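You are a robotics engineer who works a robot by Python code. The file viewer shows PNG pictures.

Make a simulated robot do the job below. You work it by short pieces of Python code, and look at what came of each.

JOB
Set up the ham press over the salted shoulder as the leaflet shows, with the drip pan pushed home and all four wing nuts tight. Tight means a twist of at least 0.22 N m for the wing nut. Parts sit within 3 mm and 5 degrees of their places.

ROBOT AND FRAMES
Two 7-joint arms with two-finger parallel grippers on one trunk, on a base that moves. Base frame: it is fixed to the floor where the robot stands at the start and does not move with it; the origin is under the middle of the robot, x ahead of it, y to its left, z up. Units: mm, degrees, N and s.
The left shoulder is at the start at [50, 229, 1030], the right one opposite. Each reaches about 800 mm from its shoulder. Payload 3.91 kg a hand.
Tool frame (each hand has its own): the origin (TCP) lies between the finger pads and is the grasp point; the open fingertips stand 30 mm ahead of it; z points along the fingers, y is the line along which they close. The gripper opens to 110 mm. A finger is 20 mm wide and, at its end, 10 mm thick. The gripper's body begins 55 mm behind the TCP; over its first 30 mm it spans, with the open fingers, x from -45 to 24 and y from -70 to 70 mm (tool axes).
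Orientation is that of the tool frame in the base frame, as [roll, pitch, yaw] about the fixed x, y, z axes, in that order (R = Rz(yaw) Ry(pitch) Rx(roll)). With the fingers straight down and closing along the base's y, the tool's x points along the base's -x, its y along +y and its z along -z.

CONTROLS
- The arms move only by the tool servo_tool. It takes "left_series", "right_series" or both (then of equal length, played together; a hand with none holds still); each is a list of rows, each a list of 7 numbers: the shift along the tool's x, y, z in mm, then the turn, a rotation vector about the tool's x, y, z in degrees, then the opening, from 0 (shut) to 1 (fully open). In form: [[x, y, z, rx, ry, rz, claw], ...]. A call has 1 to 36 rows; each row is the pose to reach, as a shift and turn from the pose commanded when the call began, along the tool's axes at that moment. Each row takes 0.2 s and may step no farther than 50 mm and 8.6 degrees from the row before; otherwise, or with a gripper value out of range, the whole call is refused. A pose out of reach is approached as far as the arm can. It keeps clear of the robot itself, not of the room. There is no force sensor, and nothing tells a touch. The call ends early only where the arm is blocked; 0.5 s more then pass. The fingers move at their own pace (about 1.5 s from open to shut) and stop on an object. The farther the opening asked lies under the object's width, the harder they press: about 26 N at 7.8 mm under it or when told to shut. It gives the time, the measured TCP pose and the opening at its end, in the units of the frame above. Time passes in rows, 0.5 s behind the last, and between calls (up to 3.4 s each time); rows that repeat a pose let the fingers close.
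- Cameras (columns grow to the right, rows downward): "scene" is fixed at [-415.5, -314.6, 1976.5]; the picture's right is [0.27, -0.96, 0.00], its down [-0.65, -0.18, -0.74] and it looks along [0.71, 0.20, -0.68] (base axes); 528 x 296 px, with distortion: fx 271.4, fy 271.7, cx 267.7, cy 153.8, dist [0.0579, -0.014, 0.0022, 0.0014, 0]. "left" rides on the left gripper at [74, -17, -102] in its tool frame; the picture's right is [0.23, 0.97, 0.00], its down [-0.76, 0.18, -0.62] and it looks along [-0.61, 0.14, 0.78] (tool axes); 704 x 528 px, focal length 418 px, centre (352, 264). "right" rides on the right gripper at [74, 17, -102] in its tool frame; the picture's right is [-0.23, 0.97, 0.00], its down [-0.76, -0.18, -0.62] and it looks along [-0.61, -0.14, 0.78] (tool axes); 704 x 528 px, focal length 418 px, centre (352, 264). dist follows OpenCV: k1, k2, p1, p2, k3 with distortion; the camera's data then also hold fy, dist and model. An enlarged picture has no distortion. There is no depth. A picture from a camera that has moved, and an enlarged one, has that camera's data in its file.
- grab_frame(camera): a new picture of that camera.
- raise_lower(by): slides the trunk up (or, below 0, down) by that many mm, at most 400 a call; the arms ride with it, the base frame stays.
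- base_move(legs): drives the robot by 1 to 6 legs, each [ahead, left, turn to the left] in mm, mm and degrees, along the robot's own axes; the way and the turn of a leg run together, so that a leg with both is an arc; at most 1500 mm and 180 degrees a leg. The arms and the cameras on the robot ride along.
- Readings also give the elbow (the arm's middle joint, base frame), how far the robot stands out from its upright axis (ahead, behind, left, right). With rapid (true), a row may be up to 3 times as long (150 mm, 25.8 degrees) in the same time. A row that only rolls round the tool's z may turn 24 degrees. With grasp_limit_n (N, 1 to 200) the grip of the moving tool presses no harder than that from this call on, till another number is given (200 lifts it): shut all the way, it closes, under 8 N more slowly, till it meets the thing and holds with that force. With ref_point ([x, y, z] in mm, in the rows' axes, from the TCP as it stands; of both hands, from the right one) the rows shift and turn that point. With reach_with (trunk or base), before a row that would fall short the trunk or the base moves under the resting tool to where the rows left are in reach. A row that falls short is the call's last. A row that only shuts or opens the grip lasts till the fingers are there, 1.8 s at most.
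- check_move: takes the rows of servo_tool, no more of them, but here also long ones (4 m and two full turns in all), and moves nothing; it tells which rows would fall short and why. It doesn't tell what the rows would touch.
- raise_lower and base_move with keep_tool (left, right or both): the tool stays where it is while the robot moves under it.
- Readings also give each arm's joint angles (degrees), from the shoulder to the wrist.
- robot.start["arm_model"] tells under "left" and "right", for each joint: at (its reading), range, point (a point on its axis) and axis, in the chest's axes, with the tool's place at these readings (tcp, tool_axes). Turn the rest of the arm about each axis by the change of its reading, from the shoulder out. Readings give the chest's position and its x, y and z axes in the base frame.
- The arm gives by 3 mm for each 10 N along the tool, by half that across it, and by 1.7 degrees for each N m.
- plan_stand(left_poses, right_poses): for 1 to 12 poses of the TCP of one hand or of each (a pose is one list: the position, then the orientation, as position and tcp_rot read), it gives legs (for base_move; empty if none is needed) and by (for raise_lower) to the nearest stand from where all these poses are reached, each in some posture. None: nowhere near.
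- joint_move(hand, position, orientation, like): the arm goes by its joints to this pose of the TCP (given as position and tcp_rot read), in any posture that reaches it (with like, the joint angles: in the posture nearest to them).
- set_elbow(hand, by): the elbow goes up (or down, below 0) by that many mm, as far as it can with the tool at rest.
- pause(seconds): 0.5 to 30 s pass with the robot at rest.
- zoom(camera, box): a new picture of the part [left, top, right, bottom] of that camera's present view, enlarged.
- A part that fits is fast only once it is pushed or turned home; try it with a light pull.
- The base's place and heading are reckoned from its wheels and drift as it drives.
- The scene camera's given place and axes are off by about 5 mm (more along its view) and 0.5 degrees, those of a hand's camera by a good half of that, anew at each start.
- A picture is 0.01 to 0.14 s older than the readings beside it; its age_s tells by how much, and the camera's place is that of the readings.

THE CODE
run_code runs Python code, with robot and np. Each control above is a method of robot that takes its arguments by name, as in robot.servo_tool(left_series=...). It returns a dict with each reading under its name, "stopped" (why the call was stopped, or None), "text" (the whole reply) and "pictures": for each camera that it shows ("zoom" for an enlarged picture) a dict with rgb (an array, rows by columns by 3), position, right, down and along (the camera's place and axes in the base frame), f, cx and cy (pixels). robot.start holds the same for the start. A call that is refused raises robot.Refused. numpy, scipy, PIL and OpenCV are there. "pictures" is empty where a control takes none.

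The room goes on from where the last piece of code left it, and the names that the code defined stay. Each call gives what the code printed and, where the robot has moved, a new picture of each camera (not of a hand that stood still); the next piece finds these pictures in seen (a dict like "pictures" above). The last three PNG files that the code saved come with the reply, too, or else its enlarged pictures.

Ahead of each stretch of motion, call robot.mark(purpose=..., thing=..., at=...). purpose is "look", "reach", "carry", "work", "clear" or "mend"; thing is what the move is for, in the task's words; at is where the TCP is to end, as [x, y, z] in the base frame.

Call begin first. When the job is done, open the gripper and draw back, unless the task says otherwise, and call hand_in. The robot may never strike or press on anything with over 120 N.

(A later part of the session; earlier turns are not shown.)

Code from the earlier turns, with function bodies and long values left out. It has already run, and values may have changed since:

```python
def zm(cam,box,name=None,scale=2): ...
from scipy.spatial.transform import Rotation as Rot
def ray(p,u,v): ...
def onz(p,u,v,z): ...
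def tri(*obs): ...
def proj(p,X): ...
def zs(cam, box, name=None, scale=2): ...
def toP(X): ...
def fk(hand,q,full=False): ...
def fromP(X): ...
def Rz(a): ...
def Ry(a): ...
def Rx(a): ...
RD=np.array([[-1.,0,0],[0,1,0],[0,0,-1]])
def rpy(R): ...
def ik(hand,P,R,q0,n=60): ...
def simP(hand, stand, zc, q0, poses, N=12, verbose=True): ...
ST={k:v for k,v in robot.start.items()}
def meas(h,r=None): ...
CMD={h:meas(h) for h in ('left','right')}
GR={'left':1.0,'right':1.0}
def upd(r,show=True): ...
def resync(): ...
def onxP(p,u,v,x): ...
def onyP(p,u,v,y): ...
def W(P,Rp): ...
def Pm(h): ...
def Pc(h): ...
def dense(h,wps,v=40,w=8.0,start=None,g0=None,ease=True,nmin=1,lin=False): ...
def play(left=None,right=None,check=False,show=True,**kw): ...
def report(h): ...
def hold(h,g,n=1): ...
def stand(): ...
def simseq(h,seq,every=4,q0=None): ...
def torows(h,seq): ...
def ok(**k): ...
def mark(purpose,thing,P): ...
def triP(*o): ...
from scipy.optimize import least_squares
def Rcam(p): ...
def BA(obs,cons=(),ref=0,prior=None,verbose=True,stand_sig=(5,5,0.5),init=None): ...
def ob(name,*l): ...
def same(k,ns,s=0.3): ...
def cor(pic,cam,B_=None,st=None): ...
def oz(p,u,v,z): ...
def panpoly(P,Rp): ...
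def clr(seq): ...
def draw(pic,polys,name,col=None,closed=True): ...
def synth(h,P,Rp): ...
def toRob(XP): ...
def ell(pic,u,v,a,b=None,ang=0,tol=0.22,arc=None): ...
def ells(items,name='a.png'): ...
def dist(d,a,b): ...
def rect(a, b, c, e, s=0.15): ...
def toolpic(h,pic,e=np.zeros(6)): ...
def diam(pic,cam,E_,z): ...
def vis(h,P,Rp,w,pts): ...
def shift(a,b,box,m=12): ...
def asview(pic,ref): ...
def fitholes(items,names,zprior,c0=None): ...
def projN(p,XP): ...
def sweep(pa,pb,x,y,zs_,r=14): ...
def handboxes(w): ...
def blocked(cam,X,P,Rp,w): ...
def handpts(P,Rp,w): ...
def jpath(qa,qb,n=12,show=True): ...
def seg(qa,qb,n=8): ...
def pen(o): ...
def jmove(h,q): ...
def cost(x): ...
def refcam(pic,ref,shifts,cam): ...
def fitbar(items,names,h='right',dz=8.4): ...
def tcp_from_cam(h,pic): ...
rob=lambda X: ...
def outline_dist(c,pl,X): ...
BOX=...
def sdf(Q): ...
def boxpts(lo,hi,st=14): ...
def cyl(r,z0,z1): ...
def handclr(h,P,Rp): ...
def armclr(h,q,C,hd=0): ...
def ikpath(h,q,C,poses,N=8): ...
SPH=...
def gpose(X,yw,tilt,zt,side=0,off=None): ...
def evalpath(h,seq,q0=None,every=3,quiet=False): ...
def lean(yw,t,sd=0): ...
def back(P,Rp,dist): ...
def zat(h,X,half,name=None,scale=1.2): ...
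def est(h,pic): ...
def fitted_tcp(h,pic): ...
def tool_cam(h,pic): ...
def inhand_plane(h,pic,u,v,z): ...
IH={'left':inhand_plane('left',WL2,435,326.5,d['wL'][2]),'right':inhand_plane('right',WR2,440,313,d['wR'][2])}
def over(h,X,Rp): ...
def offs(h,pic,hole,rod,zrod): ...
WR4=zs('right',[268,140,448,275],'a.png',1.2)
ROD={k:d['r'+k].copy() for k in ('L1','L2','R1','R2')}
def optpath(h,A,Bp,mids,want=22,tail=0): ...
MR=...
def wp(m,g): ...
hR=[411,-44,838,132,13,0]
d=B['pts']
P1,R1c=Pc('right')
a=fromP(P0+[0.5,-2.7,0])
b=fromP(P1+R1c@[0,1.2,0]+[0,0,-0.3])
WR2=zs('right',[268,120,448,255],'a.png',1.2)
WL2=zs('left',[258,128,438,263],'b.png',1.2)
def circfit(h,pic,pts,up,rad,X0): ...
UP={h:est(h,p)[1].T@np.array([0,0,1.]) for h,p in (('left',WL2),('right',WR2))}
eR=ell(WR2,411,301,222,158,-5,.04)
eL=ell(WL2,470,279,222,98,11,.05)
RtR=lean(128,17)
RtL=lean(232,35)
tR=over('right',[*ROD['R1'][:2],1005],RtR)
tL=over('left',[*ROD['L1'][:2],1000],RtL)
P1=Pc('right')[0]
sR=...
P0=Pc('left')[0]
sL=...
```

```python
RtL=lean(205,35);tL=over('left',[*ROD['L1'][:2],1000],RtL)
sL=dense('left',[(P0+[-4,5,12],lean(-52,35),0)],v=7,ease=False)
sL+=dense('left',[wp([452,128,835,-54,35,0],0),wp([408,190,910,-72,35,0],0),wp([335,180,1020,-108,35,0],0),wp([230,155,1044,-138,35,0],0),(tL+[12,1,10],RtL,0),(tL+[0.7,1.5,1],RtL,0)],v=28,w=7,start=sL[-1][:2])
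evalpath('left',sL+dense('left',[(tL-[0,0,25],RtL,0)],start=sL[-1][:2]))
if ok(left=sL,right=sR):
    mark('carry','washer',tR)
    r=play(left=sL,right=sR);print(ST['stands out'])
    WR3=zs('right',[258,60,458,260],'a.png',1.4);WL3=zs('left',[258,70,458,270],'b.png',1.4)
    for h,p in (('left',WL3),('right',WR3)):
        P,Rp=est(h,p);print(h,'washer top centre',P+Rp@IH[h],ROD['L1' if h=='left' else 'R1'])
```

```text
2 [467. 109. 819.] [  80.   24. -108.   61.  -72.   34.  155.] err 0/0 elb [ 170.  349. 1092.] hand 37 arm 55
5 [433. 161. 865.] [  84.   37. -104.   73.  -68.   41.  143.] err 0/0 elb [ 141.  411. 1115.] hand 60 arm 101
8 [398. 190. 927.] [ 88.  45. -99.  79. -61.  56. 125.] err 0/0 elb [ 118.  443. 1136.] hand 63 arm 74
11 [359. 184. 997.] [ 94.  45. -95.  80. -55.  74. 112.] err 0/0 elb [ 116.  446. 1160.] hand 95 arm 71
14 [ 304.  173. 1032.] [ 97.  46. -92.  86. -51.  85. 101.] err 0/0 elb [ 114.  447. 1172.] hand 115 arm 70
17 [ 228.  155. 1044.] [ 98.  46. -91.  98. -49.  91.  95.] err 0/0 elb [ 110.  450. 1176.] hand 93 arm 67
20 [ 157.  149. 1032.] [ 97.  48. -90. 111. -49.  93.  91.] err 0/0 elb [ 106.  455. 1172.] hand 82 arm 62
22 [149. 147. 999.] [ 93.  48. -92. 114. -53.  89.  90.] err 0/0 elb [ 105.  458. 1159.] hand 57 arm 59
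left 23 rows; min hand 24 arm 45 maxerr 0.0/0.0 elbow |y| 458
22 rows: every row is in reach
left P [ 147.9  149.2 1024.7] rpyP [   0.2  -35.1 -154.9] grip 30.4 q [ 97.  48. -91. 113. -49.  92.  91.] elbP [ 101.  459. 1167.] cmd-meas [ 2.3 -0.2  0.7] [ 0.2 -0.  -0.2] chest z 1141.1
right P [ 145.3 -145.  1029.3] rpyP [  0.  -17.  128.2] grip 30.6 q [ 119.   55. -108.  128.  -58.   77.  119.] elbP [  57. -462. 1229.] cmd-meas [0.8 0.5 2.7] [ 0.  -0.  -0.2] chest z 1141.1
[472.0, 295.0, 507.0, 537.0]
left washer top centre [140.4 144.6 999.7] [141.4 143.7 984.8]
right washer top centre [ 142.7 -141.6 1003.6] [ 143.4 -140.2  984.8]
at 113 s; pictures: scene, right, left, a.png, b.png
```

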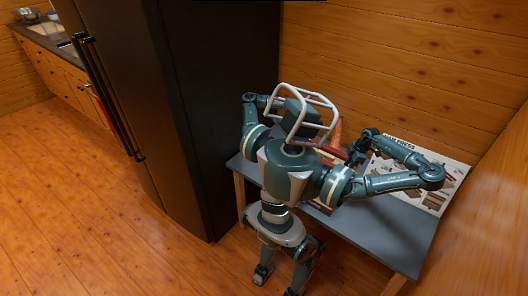

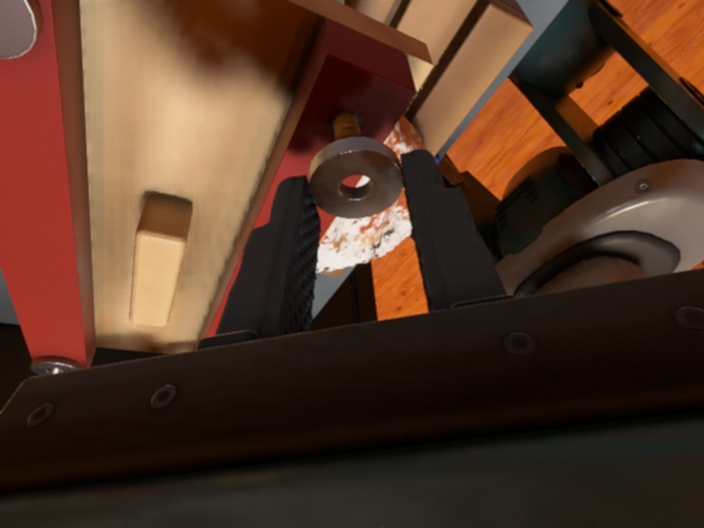

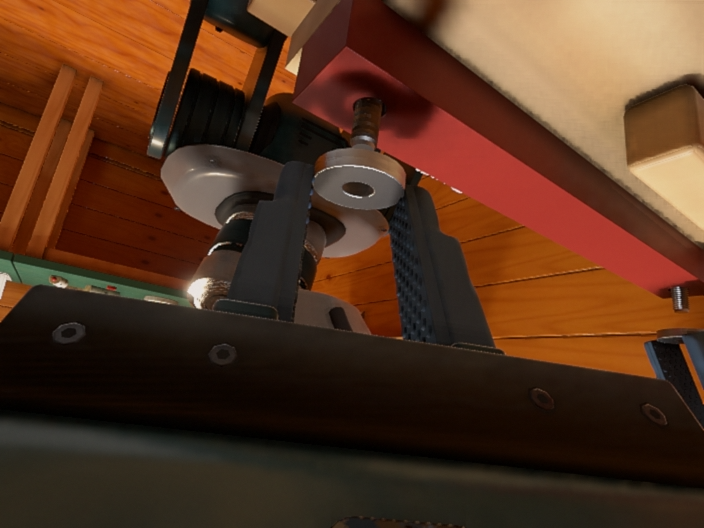

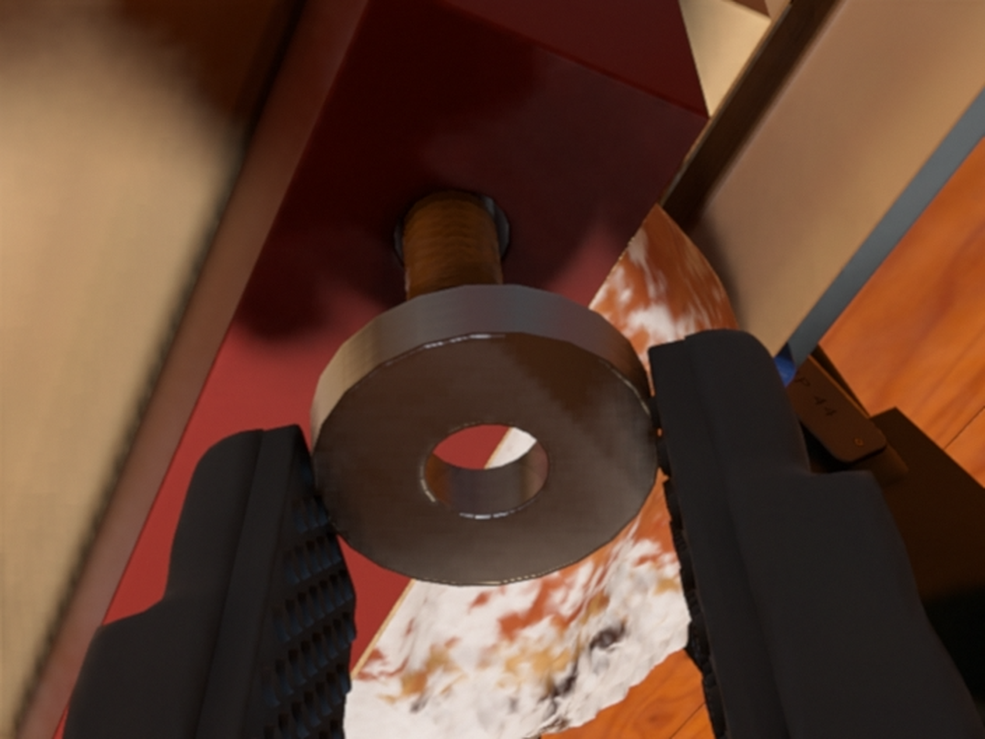

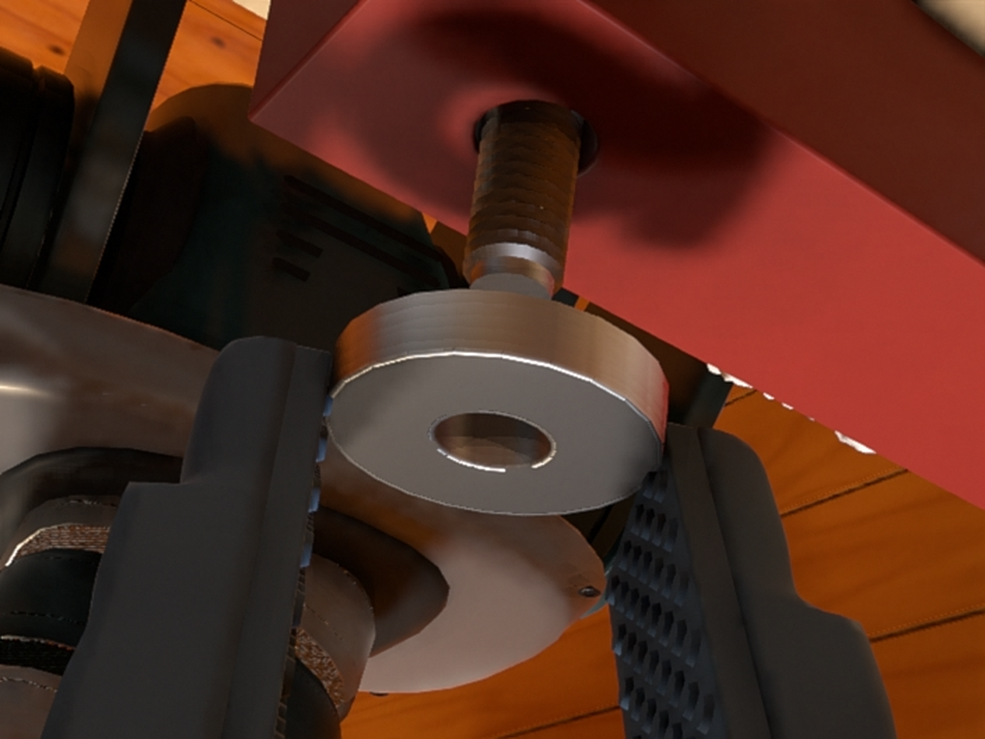

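```python
WL5=zs('left',[634,270,704,370],'a.png',1.4)
def circ(Cn,r,n=40): return np.array([[Cn[0]+r*np.cos(t),Cn[1]+r*np.sin(t),Cn[2]] for t in np.linspace(0,2*np.pi,n)])
def estcam(h,pic):
    P,Rp=est(h,pic);q=dict(pic);s=synth(h,P,Rp)
    for k in ('position','right','down','along'): q[k]=s[k]
    return cor(q,h)
for h,pic,k,nm in (('left',WL3,'L1','b.png'),('right',WR3,'R1','c.png')):
    P,Rp=est(h,pic);c=estcam(h,pic);Wc=P+Rp@IH[h];Rd=ROD[k]
    draw(c,[circ(Wc,5.5),circ(Wc,15.8),circ(Rd,4),circ(Rd-[0,0,1],4.95),circ([*Rd[:2],968.2],4.95)],nm)
```

```text
at 113 s; pictures: a.png, b.png, c.png
```

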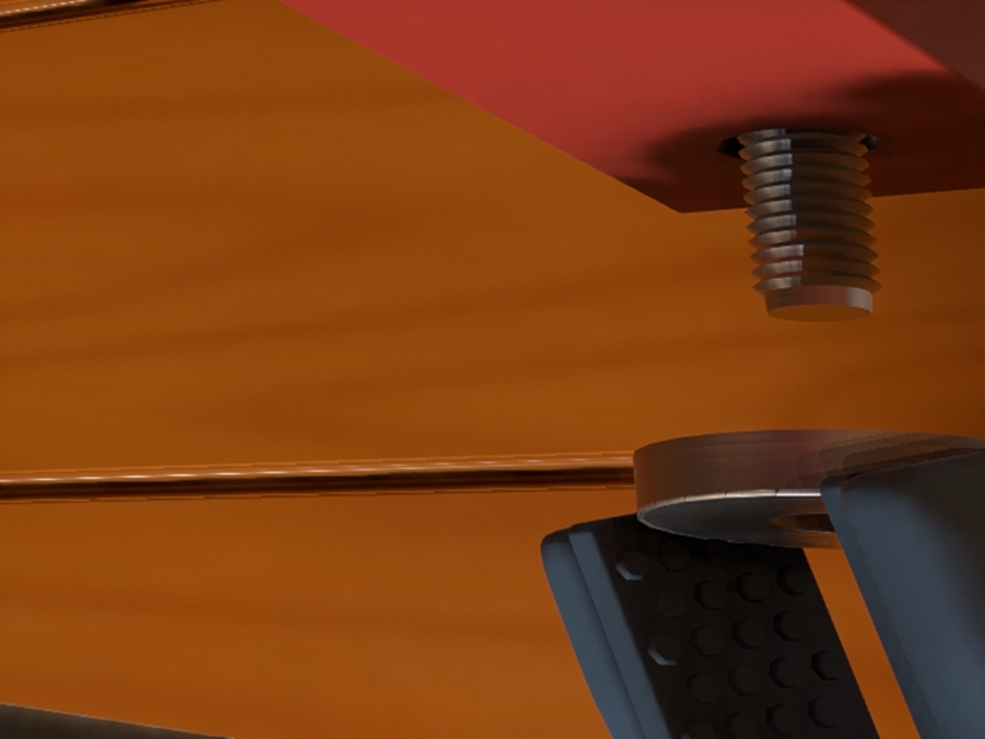

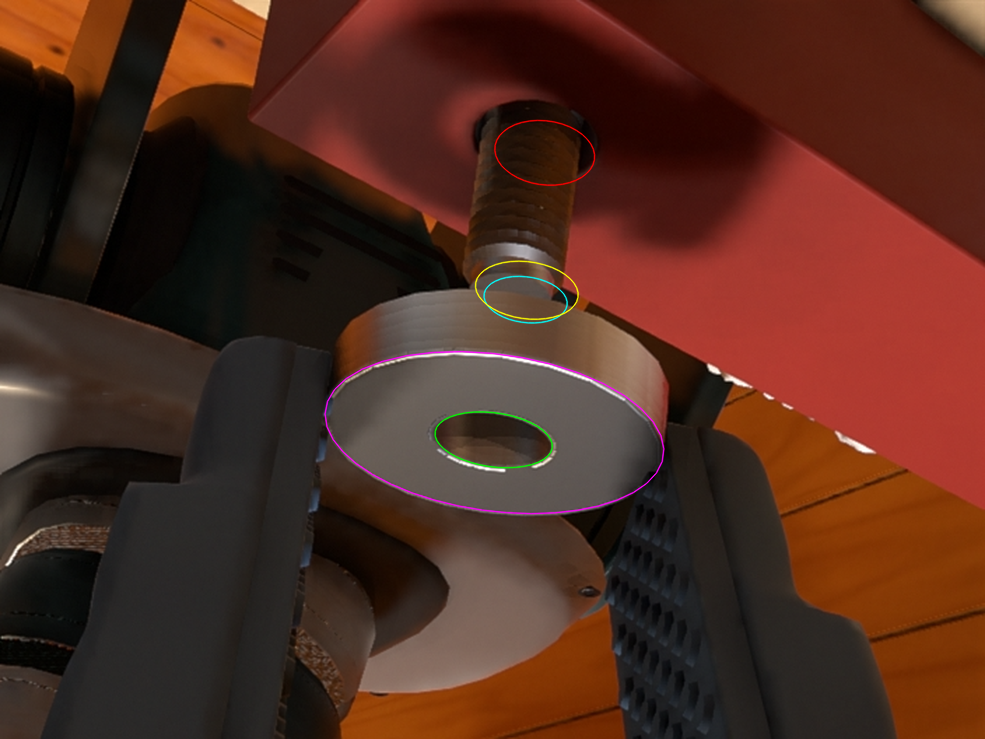

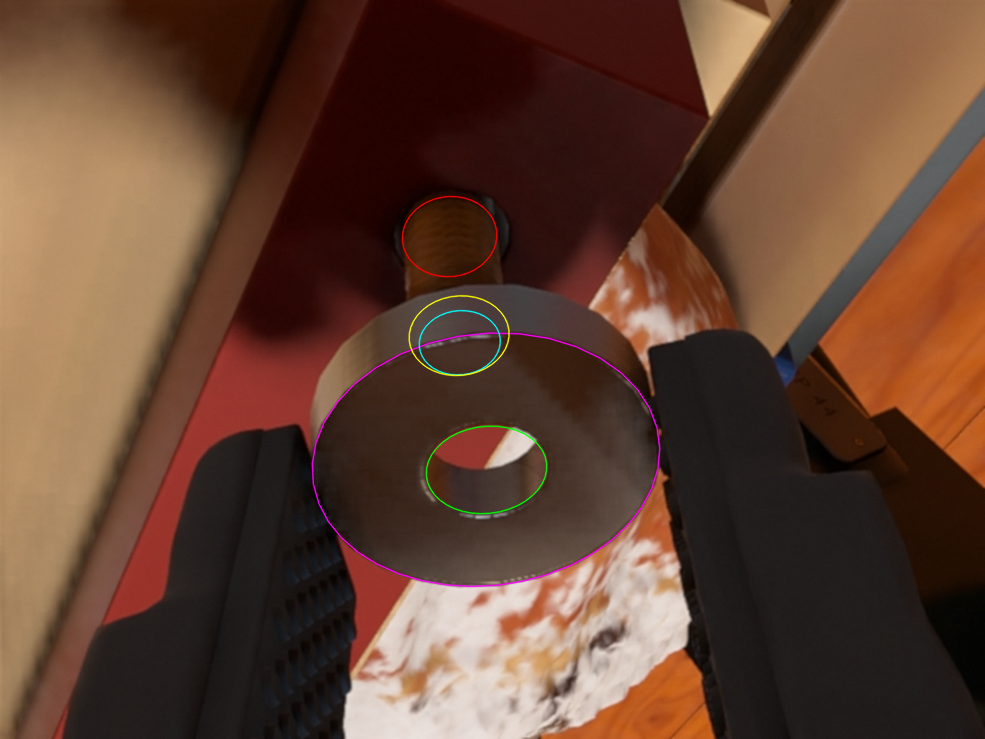

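```python
def posefix(h,pic0,obs,sp=0.5,sr=0.06):
    """obs: (pic,u,v,P point,sigma px). Returns the refined TCP pose in P."""
    P,Rp=est(h,pic0)
    def mk(pic,e):
        q=dict(pic);s=synth(h,P+e[:3],Rot.from_rotvec(np.radians(e[3:])).as_matrix()@Rp)
        for k in ('position','right','down','along'): q[k]=s[k]
        return cor(q,h)
    rs=lambda e:np.r_[np.ravel([(proj(mk(p,e),fromP(X))-[u,v])/sg for p,u,v,X,sg in obs]),e[:3]/sp,e[3:]/sr]
    s=least_squares(rs,np.zeros(6));print(h,'fix',s.x.round(2).tolist(),'res',s.fun[:2*len(obs)].round(1).tolist());return P+s.x[:3],Rot.from_rotvec(np.radians(s.x[3:])).as_matrix()@Rp
PLf,RLf=posefix('left',WL3,[(WL3,512,294,ROD['L1'],2.5),(WL5,820,311,ROD['R1'],4)],sp=.7)
PRf,RRf=posefix('right',WR3,[(WR3,451,234,np.r_[ROD['R1'][:2],968.2],3)],sp=.7)
oL=ROD['L1']-(PLf+RLf@IH['left']);oR=ROD['R1']-(PRf+RRf@IH['right']);print(oL,oR)
seqs={}
for h,o in (('right',oR),('left',oL)):
    P0,R0c=Pc(h);P1=P0+[o[0],o[1],o[2]+9.5];s=dense(h,[(P1,R0c,0)],v=4,ease=False,nmin=3);s+=dense(h,[(P1+[0,0,-6.5],R0c,0)],v=2.2,ease=False,start=s[-1][:2]);seqs[h]=s
mark('carry','washer',tR-[0,0,29])
r=play(**seqs)
WR4=zs('right',[258,60,458,260],'a.png',1.4);WL4=zs('left',[258,70,458,270],'b.png',1.4)
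for h,p in (('left',WL4),('right',WR4)):
    P,Rp=est(h,p);print(h,'washer top centre',P+Rp@IH[h],ROD['L1' if h=='left' else 'R1'])
```

```text
left fix [0.44, -1.08, 0.29, -0.02, -0.0, -0.01] res [0.6, 0.1, -0.2, 0.2]
right fix [0.06, 0.26, 0.14, 0.0, -0.0, -0.0] res [-0.1, 0.2]
[  0.6   0.2 -15.2] [  0.6   1.2 -18.9]
left P [ 150.6  148.  1011. ] rpyP [   0.2  -35.1 -154.9] grip 30.4 q [ 95.  48. -92. 113. -51.  91.  90.] elbP [ 104.  458. 1162.] cmd-meas [0.1 1.2 2.2] [ 0.2 -0.  -0.2] chest z 1141.1
right P [ 147.5 -143.7 1015.6] rpyP [  0.  -17.1 128.2] grip 30.6 q [ 118.   55. -109.  128.  -60.   75.  119.] elbP [  60. -461. 1229.] cmd-meas [-0.7  0.5  0.5] [-0.1 -0.1 -0.2] chest z 1141.1
left washer top centre [142.5 143.6 986.8] [141.4 143.7 984.8]
right washer top centre [ 144.6 -140.2  989.1] [ 143.4 -140.2  984.8]
at 115 s; pictures: scene, right, left, a.png, b.png
```

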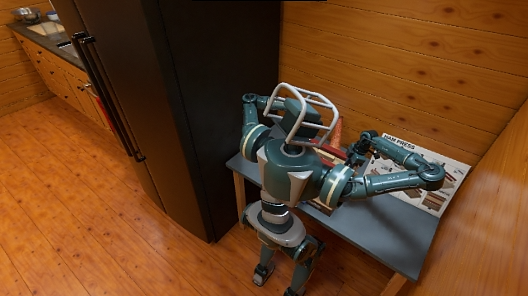

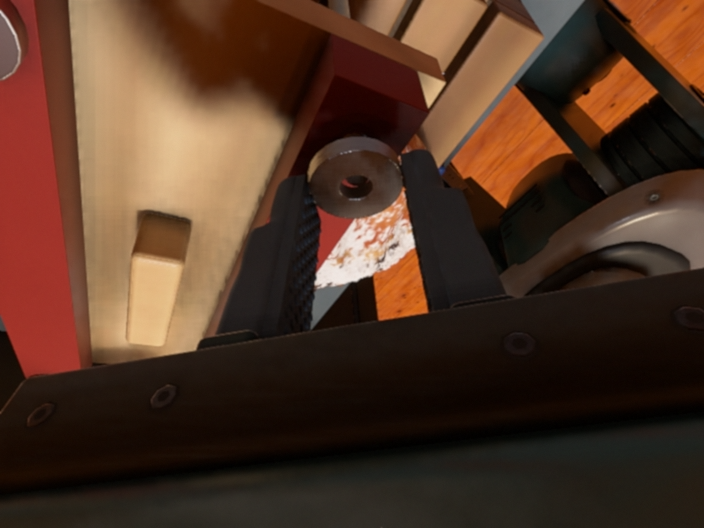

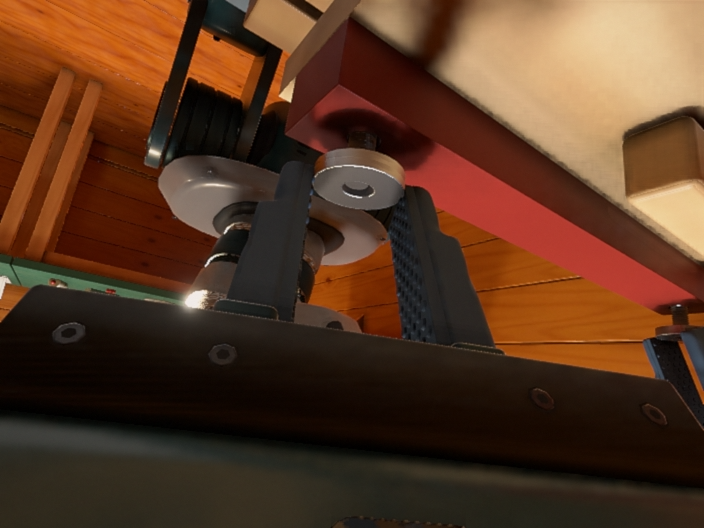

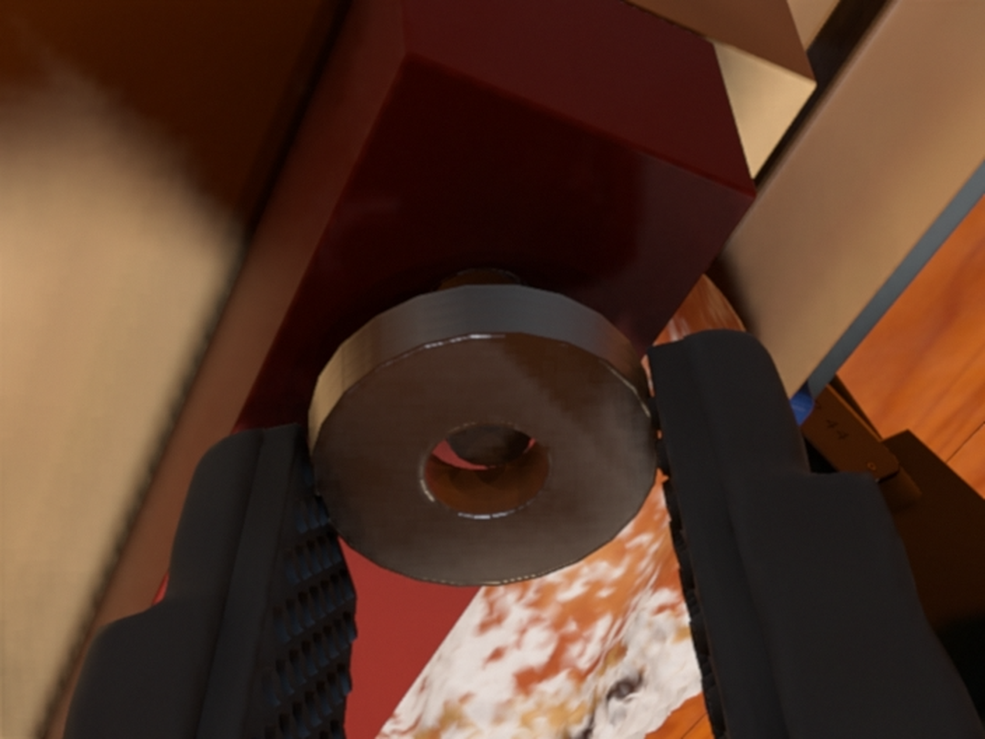

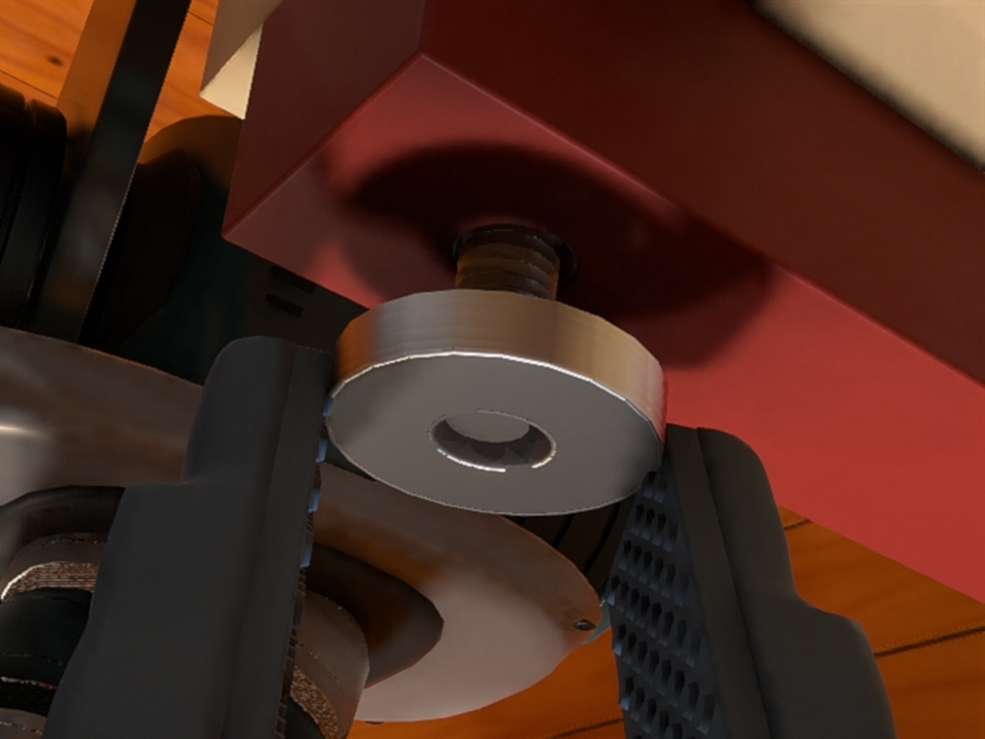

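```python
import inspect
print(Pm('left'),Pc('left'),Pm('right'),Pc('right'),GR)
```

```text
(array([ 150.6,  148. , 1011. ]), array([[ 0.7,  0.4, -0.5],
       [ 0.3, -0.9, -0.2],
       [-0.6,  0. , -0.8]])) (array([ 150.7,  149.2, 1013.2]), array([[ 0.7,  0.4, -0.5],
       [ 0.3, -0.9, -0.2],
       [-0.6, -0. , -0.8]])) (array([ 147.5, -143.7, 1015.6]), array([[ 0.6, -0.8, -0.2],
       [-0.8, -0.6,  0.2],
       [-0.3, -0. , -1. ]])) (array([ 146.8, -143.2, 1016.1]), array([[ 0.6, -0.8, -0.2],
       [-0.8, -0.6,  0.2],
       [-0.3,  0. , -1. ]])) {'left': 0.0, 'right': 0.0}
at 115 s; pictures: none, as the robot has not moved
```

```python
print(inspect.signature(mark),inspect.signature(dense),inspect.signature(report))
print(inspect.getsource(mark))
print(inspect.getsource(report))
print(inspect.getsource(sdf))
zl=zs('left',[258,128,458,278],'zl.png',1.3)
zr=zs('right',[258,128,458,278],'zr.png',1.3)
```

```text
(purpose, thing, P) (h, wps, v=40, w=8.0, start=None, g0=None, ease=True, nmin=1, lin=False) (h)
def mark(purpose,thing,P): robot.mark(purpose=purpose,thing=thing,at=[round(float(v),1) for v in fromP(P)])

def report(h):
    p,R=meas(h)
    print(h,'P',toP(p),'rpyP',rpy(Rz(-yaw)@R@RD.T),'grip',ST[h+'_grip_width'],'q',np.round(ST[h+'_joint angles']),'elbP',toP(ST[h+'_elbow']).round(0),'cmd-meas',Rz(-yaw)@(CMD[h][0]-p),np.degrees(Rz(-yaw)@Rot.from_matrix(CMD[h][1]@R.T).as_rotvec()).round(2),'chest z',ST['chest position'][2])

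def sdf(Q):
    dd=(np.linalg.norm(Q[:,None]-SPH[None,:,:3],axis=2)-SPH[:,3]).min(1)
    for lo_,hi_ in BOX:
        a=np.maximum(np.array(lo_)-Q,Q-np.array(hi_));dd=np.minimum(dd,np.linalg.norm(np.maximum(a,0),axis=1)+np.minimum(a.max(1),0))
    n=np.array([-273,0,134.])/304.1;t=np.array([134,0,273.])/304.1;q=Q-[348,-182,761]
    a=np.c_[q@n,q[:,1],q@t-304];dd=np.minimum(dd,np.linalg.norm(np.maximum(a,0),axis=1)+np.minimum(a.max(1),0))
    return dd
at 115 s; pictures: zl.png, zr.png
```

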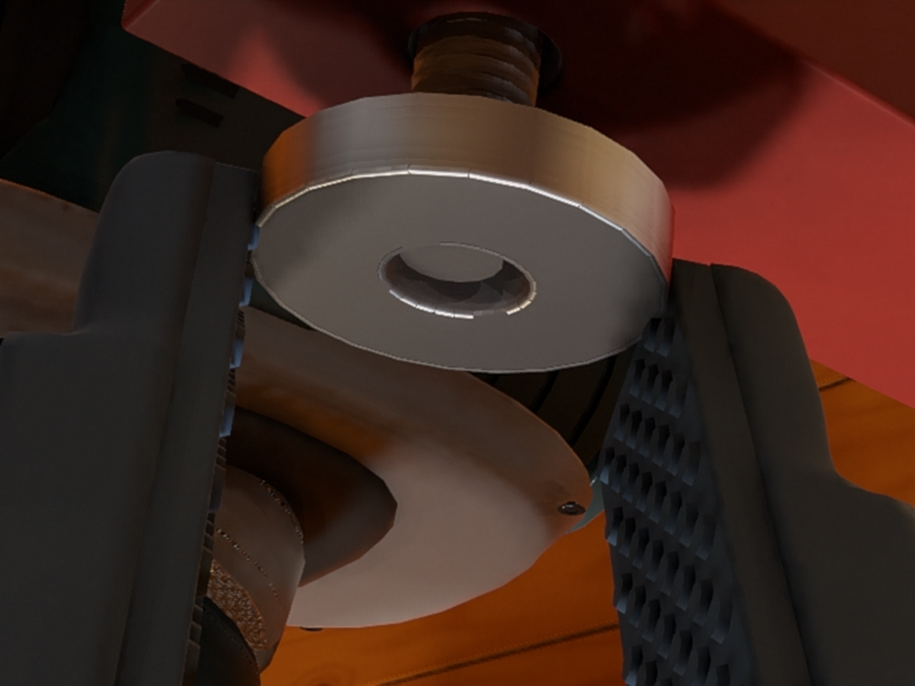

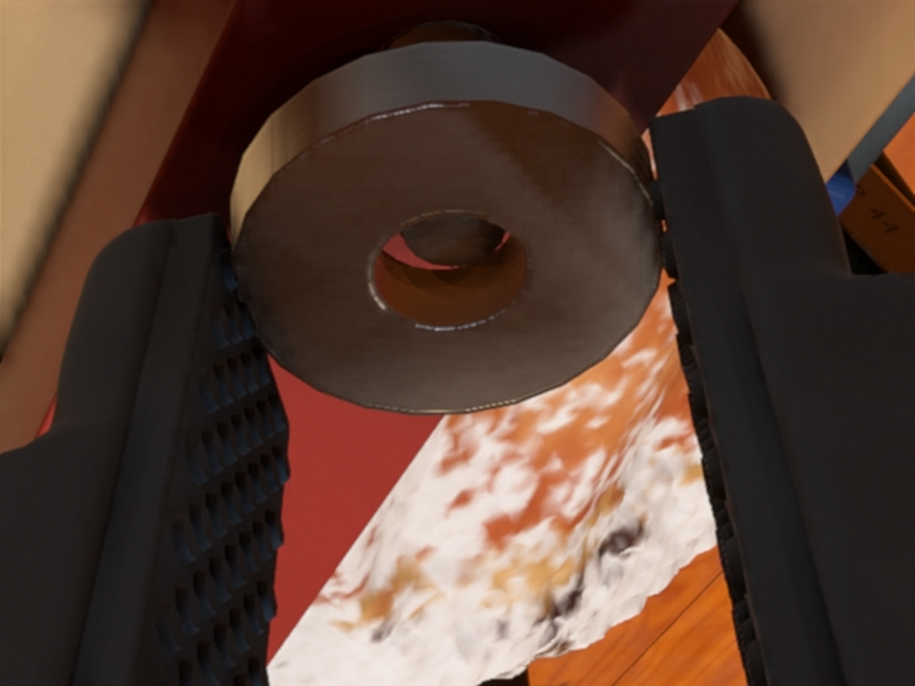

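```python
PL,RL=Pc('left');PR,RR=Pc('right')
tl=PL+[-0.6,0,-11.0];tr=PR+[-0.6,0,-13.0]
mark('carry','washers on the front rods',tl)
sl=dense('left',[(tl,RL,0)],v=5,nmin=4);sr=dense('right',[(tr,RR,0)],v=5,nmin=4)
r=play(left=sl,right=sr)
zl=zs('left',[258,128,458,278],'zl.png',1.3)
zr=zs('right',[258,128,458,278],'zr.png',1.3)
```

```text
left P [ 149.3  147.  1002.1] rpyP [   0.2  -35.1 -154.9] grip 30.4 q [ 94.  48. -92. 113. -52.  90.  90.] elbP [ 105.  459. 1155.] cmd-meas [0.7 2.3 0.1] [ 0.2 -0.  -0.2] chest z 1141.1
right P [ 145.9 -142.2 1001.4] rpyP [  0.  -17.1 128.2] grip 30.6 q [ 116.   54. -110.  128.  -63.   73.  119.] elbP [  64. -462. 1223.] cmd-meas [ 0.3 -1.   1.7] [-0.1 -0.1 -0.2] chest z 1141.1
at 116 s; pictures: scene, right, left, zl.png, zr.png
```

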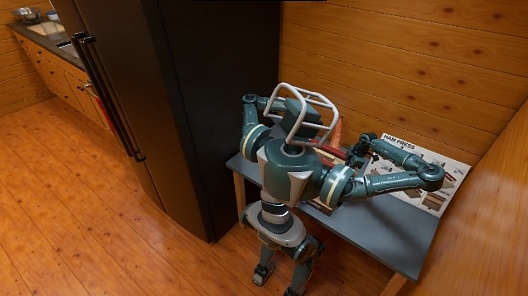

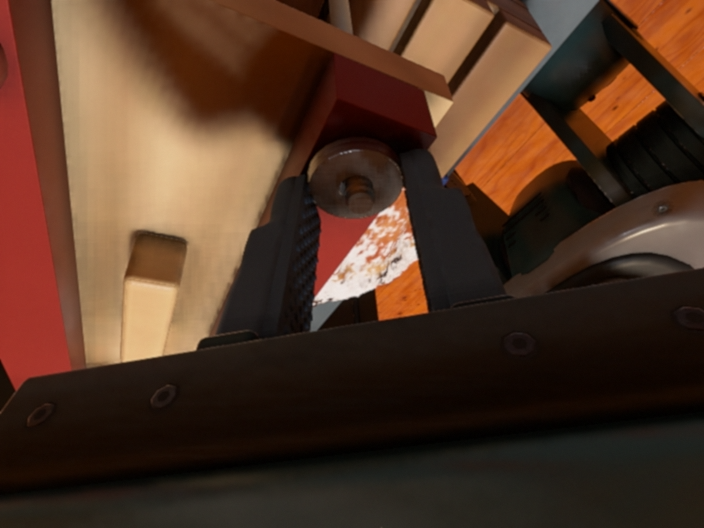

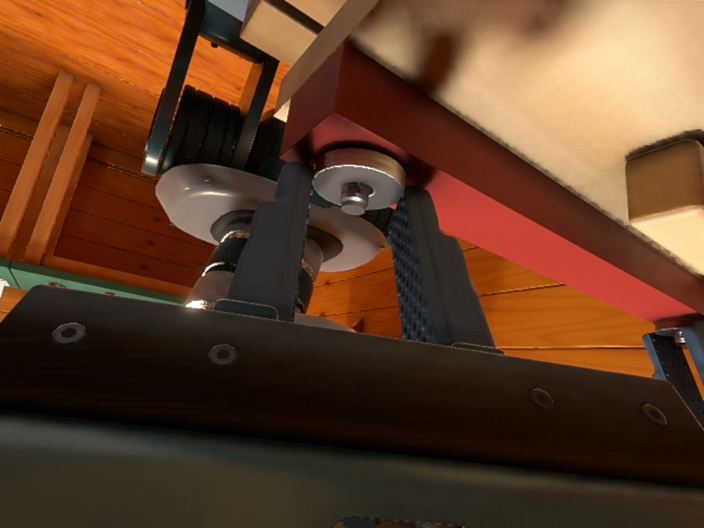

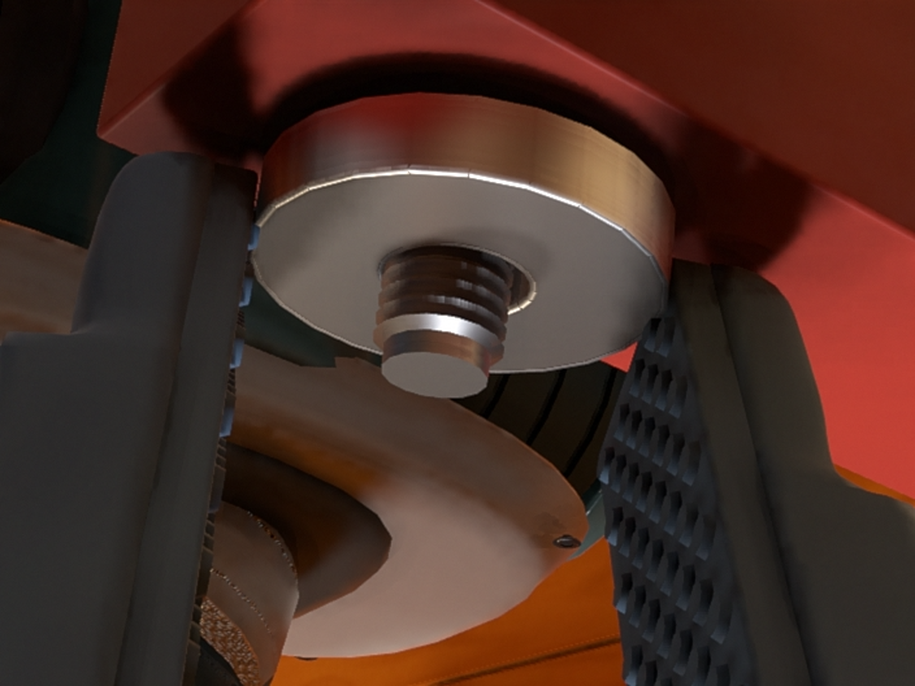

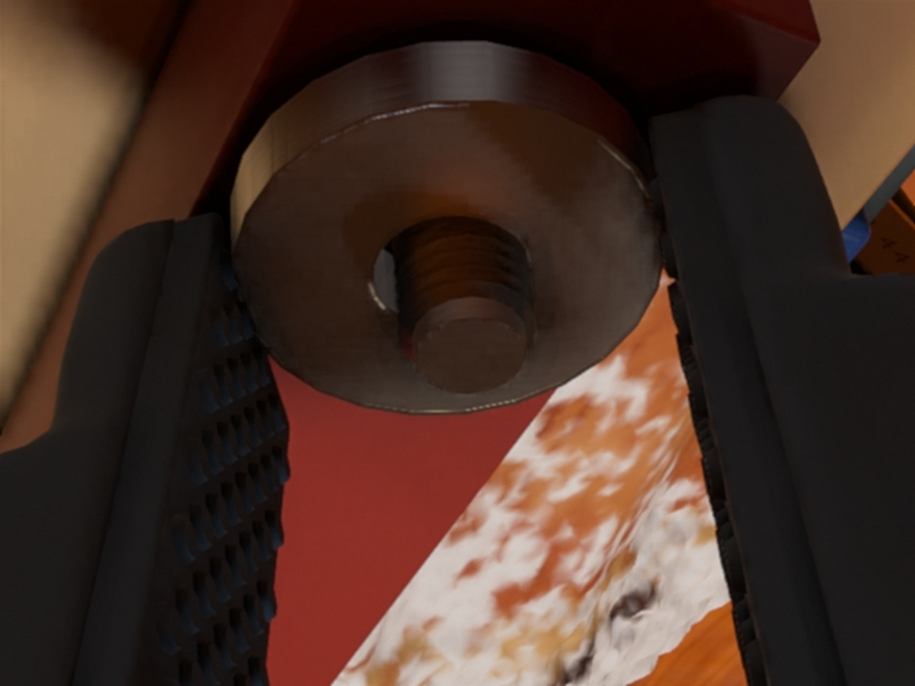

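```python
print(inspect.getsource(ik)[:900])
print(SPH.round(0).tolist(),BOX)
print({k:d[k].round(1).tolist() for k in d if k.startswith('n')})
def tryp(h,P,Rp,q0=None):
    (sx,sy,sh),zc=stand();C=np.array([sx,sy,zc]);Rc=Rz(sh);q=np.array(ST[h+'_joint angles'] if q0 is None else q0,float)
    for _ in range(3): q,e,ea,el=ik(h,Rc.T@(P-C),Rc.T@Rp,q)
    return 'hand %.0f arm %.0f err %.1f/%.1f q %s elb %s'%(handclr(h,P,Rp),armclr(h,q,C,sh),e,ea,q.round(0).tolist(),(Rc@el+C).round(0).tolist())
X=d['nL1'];wd=np.array([np.cos(np.radians(81.5)),np.sin(np.radians(81.5)),0])
for yw,sg in ((261.5,-1),(81.5,1)):
  for tl in ((0,6,12,18,24) if sg<0 else (-12,-20,-28,-36)):
    for sd in (0,6,-6):
        P,Rp=gpose(X+sg*16*wd,yw,tl,778,sd,off=0)
        print(yw,tl,sd,P.round(0),tryp('left',P,Rp,[60,30,-80,60,0,60,yw-130]))
```

```text
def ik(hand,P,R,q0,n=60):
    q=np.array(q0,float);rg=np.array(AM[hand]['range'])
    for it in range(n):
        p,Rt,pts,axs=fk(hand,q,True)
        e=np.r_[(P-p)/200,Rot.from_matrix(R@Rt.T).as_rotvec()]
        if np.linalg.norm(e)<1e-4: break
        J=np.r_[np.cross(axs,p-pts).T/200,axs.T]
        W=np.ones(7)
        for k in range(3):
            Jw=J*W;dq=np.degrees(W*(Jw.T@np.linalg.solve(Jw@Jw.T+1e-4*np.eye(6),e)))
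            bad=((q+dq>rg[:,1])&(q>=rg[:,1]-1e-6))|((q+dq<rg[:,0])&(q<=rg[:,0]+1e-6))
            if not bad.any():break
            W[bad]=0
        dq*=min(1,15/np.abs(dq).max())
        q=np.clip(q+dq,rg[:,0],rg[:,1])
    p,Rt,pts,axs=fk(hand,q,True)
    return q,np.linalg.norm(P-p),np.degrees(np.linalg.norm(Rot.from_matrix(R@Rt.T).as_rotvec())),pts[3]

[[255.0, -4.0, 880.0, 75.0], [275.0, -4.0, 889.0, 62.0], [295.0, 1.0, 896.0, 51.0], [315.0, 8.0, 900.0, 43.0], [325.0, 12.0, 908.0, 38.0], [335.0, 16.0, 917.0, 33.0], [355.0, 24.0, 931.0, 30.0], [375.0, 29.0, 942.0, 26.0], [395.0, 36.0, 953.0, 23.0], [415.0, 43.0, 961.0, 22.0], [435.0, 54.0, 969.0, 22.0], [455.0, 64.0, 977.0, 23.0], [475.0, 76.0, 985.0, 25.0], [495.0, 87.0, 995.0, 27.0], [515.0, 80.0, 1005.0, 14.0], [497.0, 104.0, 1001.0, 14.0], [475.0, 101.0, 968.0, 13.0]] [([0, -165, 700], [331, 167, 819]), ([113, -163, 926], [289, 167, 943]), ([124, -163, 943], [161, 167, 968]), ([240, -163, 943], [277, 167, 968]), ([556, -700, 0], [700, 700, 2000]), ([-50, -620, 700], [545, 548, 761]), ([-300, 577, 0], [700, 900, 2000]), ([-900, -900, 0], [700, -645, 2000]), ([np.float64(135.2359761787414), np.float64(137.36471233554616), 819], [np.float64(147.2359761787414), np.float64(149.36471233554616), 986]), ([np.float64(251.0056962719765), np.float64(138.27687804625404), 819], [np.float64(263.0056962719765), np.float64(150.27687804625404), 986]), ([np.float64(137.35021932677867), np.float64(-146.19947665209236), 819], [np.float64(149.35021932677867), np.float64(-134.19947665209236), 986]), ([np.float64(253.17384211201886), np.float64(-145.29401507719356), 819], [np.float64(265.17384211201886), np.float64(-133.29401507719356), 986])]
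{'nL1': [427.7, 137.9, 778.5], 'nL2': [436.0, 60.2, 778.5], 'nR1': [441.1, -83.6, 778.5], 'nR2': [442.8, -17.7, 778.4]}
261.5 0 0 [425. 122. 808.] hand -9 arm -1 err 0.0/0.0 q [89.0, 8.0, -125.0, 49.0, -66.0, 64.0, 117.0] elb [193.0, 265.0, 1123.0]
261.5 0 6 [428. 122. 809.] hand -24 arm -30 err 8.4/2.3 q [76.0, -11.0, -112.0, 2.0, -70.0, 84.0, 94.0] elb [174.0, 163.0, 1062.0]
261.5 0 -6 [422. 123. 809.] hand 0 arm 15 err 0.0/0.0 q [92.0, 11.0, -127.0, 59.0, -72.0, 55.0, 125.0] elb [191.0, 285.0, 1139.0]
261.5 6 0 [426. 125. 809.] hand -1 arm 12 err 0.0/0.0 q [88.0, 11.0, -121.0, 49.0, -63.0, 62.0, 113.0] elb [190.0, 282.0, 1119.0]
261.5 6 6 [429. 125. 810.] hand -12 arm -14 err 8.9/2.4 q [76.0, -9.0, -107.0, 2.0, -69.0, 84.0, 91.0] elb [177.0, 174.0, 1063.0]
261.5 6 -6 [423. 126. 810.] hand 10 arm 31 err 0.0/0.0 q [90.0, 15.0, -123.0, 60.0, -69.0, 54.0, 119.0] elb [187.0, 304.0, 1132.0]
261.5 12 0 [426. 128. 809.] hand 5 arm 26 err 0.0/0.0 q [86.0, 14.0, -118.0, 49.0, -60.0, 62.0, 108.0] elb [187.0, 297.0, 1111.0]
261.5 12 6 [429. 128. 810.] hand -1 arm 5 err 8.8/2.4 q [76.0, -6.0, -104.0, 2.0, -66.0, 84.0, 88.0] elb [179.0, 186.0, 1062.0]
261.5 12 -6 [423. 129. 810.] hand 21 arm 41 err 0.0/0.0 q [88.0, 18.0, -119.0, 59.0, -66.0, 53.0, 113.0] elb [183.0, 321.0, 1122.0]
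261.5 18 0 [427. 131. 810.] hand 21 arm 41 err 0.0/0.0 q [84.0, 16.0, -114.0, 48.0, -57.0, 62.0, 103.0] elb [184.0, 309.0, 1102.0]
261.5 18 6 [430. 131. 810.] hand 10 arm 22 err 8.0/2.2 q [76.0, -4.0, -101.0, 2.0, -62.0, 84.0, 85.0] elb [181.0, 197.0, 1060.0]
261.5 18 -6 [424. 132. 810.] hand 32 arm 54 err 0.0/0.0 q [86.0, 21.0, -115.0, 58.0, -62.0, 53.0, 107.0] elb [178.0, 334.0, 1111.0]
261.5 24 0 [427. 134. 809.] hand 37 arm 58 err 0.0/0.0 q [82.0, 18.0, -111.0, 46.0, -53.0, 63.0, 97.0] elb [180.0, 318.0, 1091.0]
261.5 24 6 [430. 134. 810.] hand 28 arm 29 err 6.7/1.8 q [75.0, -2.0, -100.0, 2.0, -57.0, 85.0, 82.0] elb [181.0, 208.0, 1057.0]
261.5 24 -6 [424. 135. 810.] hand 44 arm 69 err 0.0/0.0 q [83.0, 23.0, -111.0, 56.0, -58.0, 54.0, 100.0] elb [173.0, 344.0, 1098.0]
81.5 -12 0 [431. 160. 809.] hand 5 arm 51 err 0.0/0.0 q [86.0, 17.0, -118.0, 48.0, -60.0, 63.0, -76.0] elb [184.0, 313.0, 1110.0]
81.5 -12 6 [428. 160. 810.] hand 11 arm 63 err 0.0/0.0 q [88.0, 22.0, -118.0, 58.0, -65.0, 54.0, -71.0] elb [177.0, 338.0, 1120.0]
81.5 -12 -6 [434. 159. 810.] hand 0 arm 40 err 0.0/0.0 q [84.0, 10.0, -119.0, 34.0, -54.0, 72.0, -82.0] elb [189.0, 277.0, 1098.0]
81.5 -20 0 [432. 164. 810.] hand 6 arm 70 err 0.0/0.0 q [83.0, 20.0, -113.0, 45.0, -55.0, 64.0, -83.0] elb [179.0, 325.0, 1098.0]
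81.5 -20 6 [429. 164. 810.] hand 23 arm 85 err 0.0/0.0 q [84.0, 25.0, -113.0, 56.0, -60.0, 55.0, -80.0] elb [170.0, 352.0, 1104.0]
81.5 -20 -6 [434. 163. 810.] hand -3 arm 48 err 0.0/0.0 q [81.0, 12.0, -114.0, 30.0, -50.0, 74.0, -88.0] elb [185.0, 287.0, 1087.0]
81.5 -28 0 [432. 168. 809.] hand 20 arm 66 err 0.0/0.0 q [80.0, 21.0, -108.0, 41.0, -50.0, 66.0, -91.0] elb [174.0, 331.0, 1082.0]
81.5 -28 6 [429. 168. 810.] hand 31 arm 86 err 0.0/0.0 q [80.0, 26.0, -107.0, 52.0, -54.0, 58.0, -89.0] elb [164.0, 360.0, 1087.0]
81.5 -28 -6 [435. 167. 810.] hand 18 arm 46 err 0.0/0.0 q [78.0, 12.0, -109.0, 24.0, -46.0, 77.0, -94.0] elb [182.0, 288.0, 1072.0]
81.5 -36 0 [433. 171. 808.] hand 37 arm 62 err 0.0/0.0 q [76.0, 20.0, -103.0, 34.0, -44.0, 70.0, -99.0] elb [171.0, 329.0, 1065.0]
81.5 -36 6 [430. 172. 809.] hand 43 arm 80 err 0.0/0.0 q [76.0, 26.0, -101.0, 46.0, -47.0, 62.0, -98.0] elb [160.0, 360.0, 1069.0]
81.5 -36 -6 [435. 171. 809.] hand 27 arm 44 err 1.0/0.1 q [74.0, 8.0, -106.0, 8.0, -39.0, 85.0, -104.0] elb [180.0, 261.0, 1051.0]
at 116 s; pictures: none, as the robot has not moved
```

```python
print(MR.round(0) if hasattr(MR,'round') else MR)
PL,RL=Pc('left');PR,RR=Pc('right')
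relL=dense('left',[(PL+[0,0,-1.2],RL,0.36)],v=5,nmin=2)+[(*W(PL+[0,0,-1.2],RL),0.36)]
relR=hold('right',0.36,3)
hovL=[418,146,850,261.5,20,-3]
ML=optpath('left',[152,148,1036,207,33,0],hovL,[[250,165,1050,222,25,0],[340,185,1015,240,20,-3],[395,170,930,255,20,-3]],want=28)
print(ML.round(0))
sl=dense('left',[wp([151,148,1030,205,35,0],0.36)]+[wp(m,g) for m,g in zip(ML,(0.3,0.25,0.22))]+[wp(hovL,0.2)],v=38,start=relL[-1][:2],g0=0.36)
evalpath('left',sl)
hovR=[411,-44,838,132,13,6]
sr=dense('right',[wp([147,-142,1032,128,17,0],0.36),wp([235,-132,1045,146,0,0],0.33)]+[wp(m,g) for m,g in zip(MR,(0.3,0.28,0.27))]+[wp(hovR,0.26)],v=38,g0=0.36)
evalpath('right',sr)
ok(left=relL+sl,right=relR+sr)
for h,k,ys in (('left','L1',(320,165,0)),('left','L2',(320,165,0)),('right','R1',(20,-150,-310)),('right','R2',(20,-150,-310))):
    for y_ in ys: print(k,y_,tryp(h,np.r_[ROD[k][:2],1008],lean(y_,0),[100,50,-100,120,-50,80,y_-150] if h=='left' else [110,50,-105,125,-60,75,-y_-130]))
```

```text
[[ 314. -115. 1018.  162.  -14.   -1.]
 [ 366.  -93.  959.  154.   -5.   -1.]
 [ 402.  -72.  902.  146.    3.   -2.]
 [ 413.  -50.  850.  136.   11.   -2.]]
[[ 225.  154. 1033.  221.   30.   -1.]
 [ 294.  157. 1000.  235.   27.   -2.]
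 [ 358.  154.  933.  248.   24.   -3.]]
2 [ 197.  152. 1033.] [ 99.  48. -91. 106. -52.  90.  95.] err 0/0 elb [ 103.  456. 1174.] hand 81 arm 61
5 [300. 157. 996.] [ 96.  43. -94.  90. -60.  82. 100.] err 0/0 elb [ 123.  436. 1166.] hand 75 arm 81
8 [374. 153. 913.] [ 89.  35. -99.  75. -67.  71. 106.] err 0/0 elb [ 149.  399. 1135.] hand 34 arm 118
11 [418. 146. 850.] [  84.   26. -101.   60.  -70.   65.  109.] err 0/0 elb [ 168.  359. 1105.] hand 34 arm 77
left 12 rows; min hand 29 arm 58 maxerr 0.0/0.0 elbow |y| 459
2 [ 179. -138. 1042.] [ 120.   48. -107.  122.  -62.   81.  113.] err 0/0 elb [  80. -435. 1249.] hand 109 arm 150
5 [ 275. -125. 1037.] [ 118.   35. -108.  108.  -76.   82.   94.] err 0/0 elb [ 121. -383. 1259.] hand 104 arm 195
8 [ 352. -100.  978.] [ 108.   24. -111.   88.  -81.   78.   84.] err 0/0 elb [ 163. -329. 1225.] hand 54 arm 148
11 [405. -68. 891.] [  93.   11. -110.   57.  -72.   77.   78.] err 0/0 elb [ 192. -261. 1150.] hand 23 arm 88
14 [411. -44. 838.] [  85.   11. -106.   51.  -69.   68.   82.] err 0/0 elb [ 191. -257. 1106.] hand 13 arm 48
right 15 rows; min hand 13 arm 48 maxerr 0.0/0.0 elbow |y| 461
18 rows: every row is in reach
L1 320 hand 77 arm 165 err 56.6/6.6 q [170.0, -10.0, -147.0, 136.0, -3.0, 33.0, 172.0] elb [-47.0, 174.0, 1437.0]
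L1 165 hand 77 arm 81 err 0.0/0.0 q [119.0, 43.0, -107.0, 133.0, -72.0, 79.0, 70.0] elb [96.0, 436.0, 1252.0]
L1 0 hand 77 arm 81 err 0.0/0.0 q [119.0, 43.0, -107.0, 133.0, -72.0, 79.0, -95.0] elb [96.0, 436.0, 1252.0]
L2 320 hand 77 arm 173 err 11.7/9.8 q [140.0, 18.0, -147.0, 102.0, -34.0, 57.0, 172.0] elb [89.0, 325.0, 1358.0]
L2 165 hand 77 arm 107 err 0.0/0.0 q [114.0, 37.0, -109.0, 108.0, -73.0, 81.0, 52.0] elb [123.0, 410.0, 1240.0]
L2 0 hand 77 arm 107 err 0.0/0.0 q [114.0, 37.0, -109.0, 108.0, -73.0, 81.0, -113.0] elb [123.0, 410.0, 1240.0]
R1 20 hand 77 arm 155 err 0.0/0.0 q [121.0, 46.0, -110.0, 134.0, -72.0, 78.0, -118.0] elb [84.0, -430.0, 1253.0]
R1 -150 hand 77 arm 155 err 0.0/0.0 q [121.0, 46.0, -110.0, 134.0, -72.0, 78.0, 52.0] elb [84.0, -430.0, 1253.0]
R1 -310 hand 77 arm 181 err 19.5/11.1 q [154.0, 22.0, -147.0, 127.0, -35.0, 52.0, 172.0] elb [30.0, -323.0, 1395.0]
R2 20 hand 77 arm 167 err 0.0/0.0 q [115.0, 39.0, -111.0, 109.0, -73.0, 80.0, -135.0] elb [116.0, -400.0, 1243.0]
R2 -150 hand 77 arm 167 err 0.0/0.0 q [115.0, 39.0, -111.0, 109.0, -73.0, 80.0, 35.0] elb [116.0, -400.0, 1243.0]
R2 -310 hand 77 arm 169 err 4.4/3.3 q [141.0, 20.0, -147.0, 107.0, -41.0, 56.0, 172.0] elb [83.0, -317.0, 1360.0]
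at 116 s; pictures: scene
```

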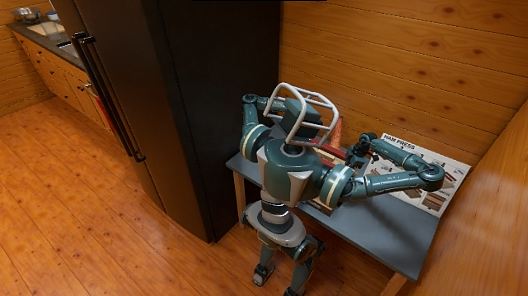

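```python
for sd in (-2,0,2,4): print(sd,handclr('right',np.array([411,-44,838.]),lean(132,13,sd)))
hovR=[411,-44,838,132,13,0]
sr=dense('right',[wp([147,-142,1032,128,17,0],0.36),wp([235,-132,1045,146,0,0],0.33)]+[wp(m,g) for m,g in zip(MR[:3],(0.3,0.28,0.27))]+[wp(hovR,0.26)],v=38,g0=0.36)
evalpath('right',sr,quiet=True)
print([toP(s[0]).round(0).tolist() for s in sr[:4]],[toP(s[0]).round(0).tolist() for s in sl[:4]])
mark('clear','washers on the front rods',PL+[0,0,-1])
r=play(left=relL,right=relR)
zl=zs('left',[258,128,458,278],'zl.png',1.0)
zr=zs('right',[258,128,458,278],'zr.png',1.0)
```

```text
-2 22.953204422581877
0 20.381573517170267
2 17.83929098435715
4 15.329454203800083
right 15 rows; min hand 20 arm 46 maxerr 0.0/0.0 elbow |y| 461
[[146.0, -143.0, 1021.0], [152.0, -141.0, 1036.0], [178.0, -138.0, 1042.0], [213.0, -135.0, 1044.0]] [[150.0, 148.0, 1020.0], [161.0, 149.0, 1032.0], [197.0, 152.0, 1033.0], [235.0, 154.0, 1032.0]]
left P [ 150.2  147.3 1000.2] rpyP [   0.2  -35.1 -154.9] grip 39.6 q [ 94.  48. -92. 113. -52.  90.  90.] elbP [ 104.  459. 1157.] cmd-meas [-0.1  1.9  0.8] [ 0.2 -0.  -0.2] chest z 1141.1
right P [ 145.9 -142.2 1001.3] rpyP [  0.  -17.1 128.2] grip 39.7 q [ 116.   54. -110.  128.  -63.   73.  119.] elbP [  64. -462. 1223.] cmd-meas [ 0.3 -1.   1.8] [-0.1 -0.1 -0.2] chest z 1141.1
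at 117 s; pictures: scene, right, left, zl.png, zr.png
```

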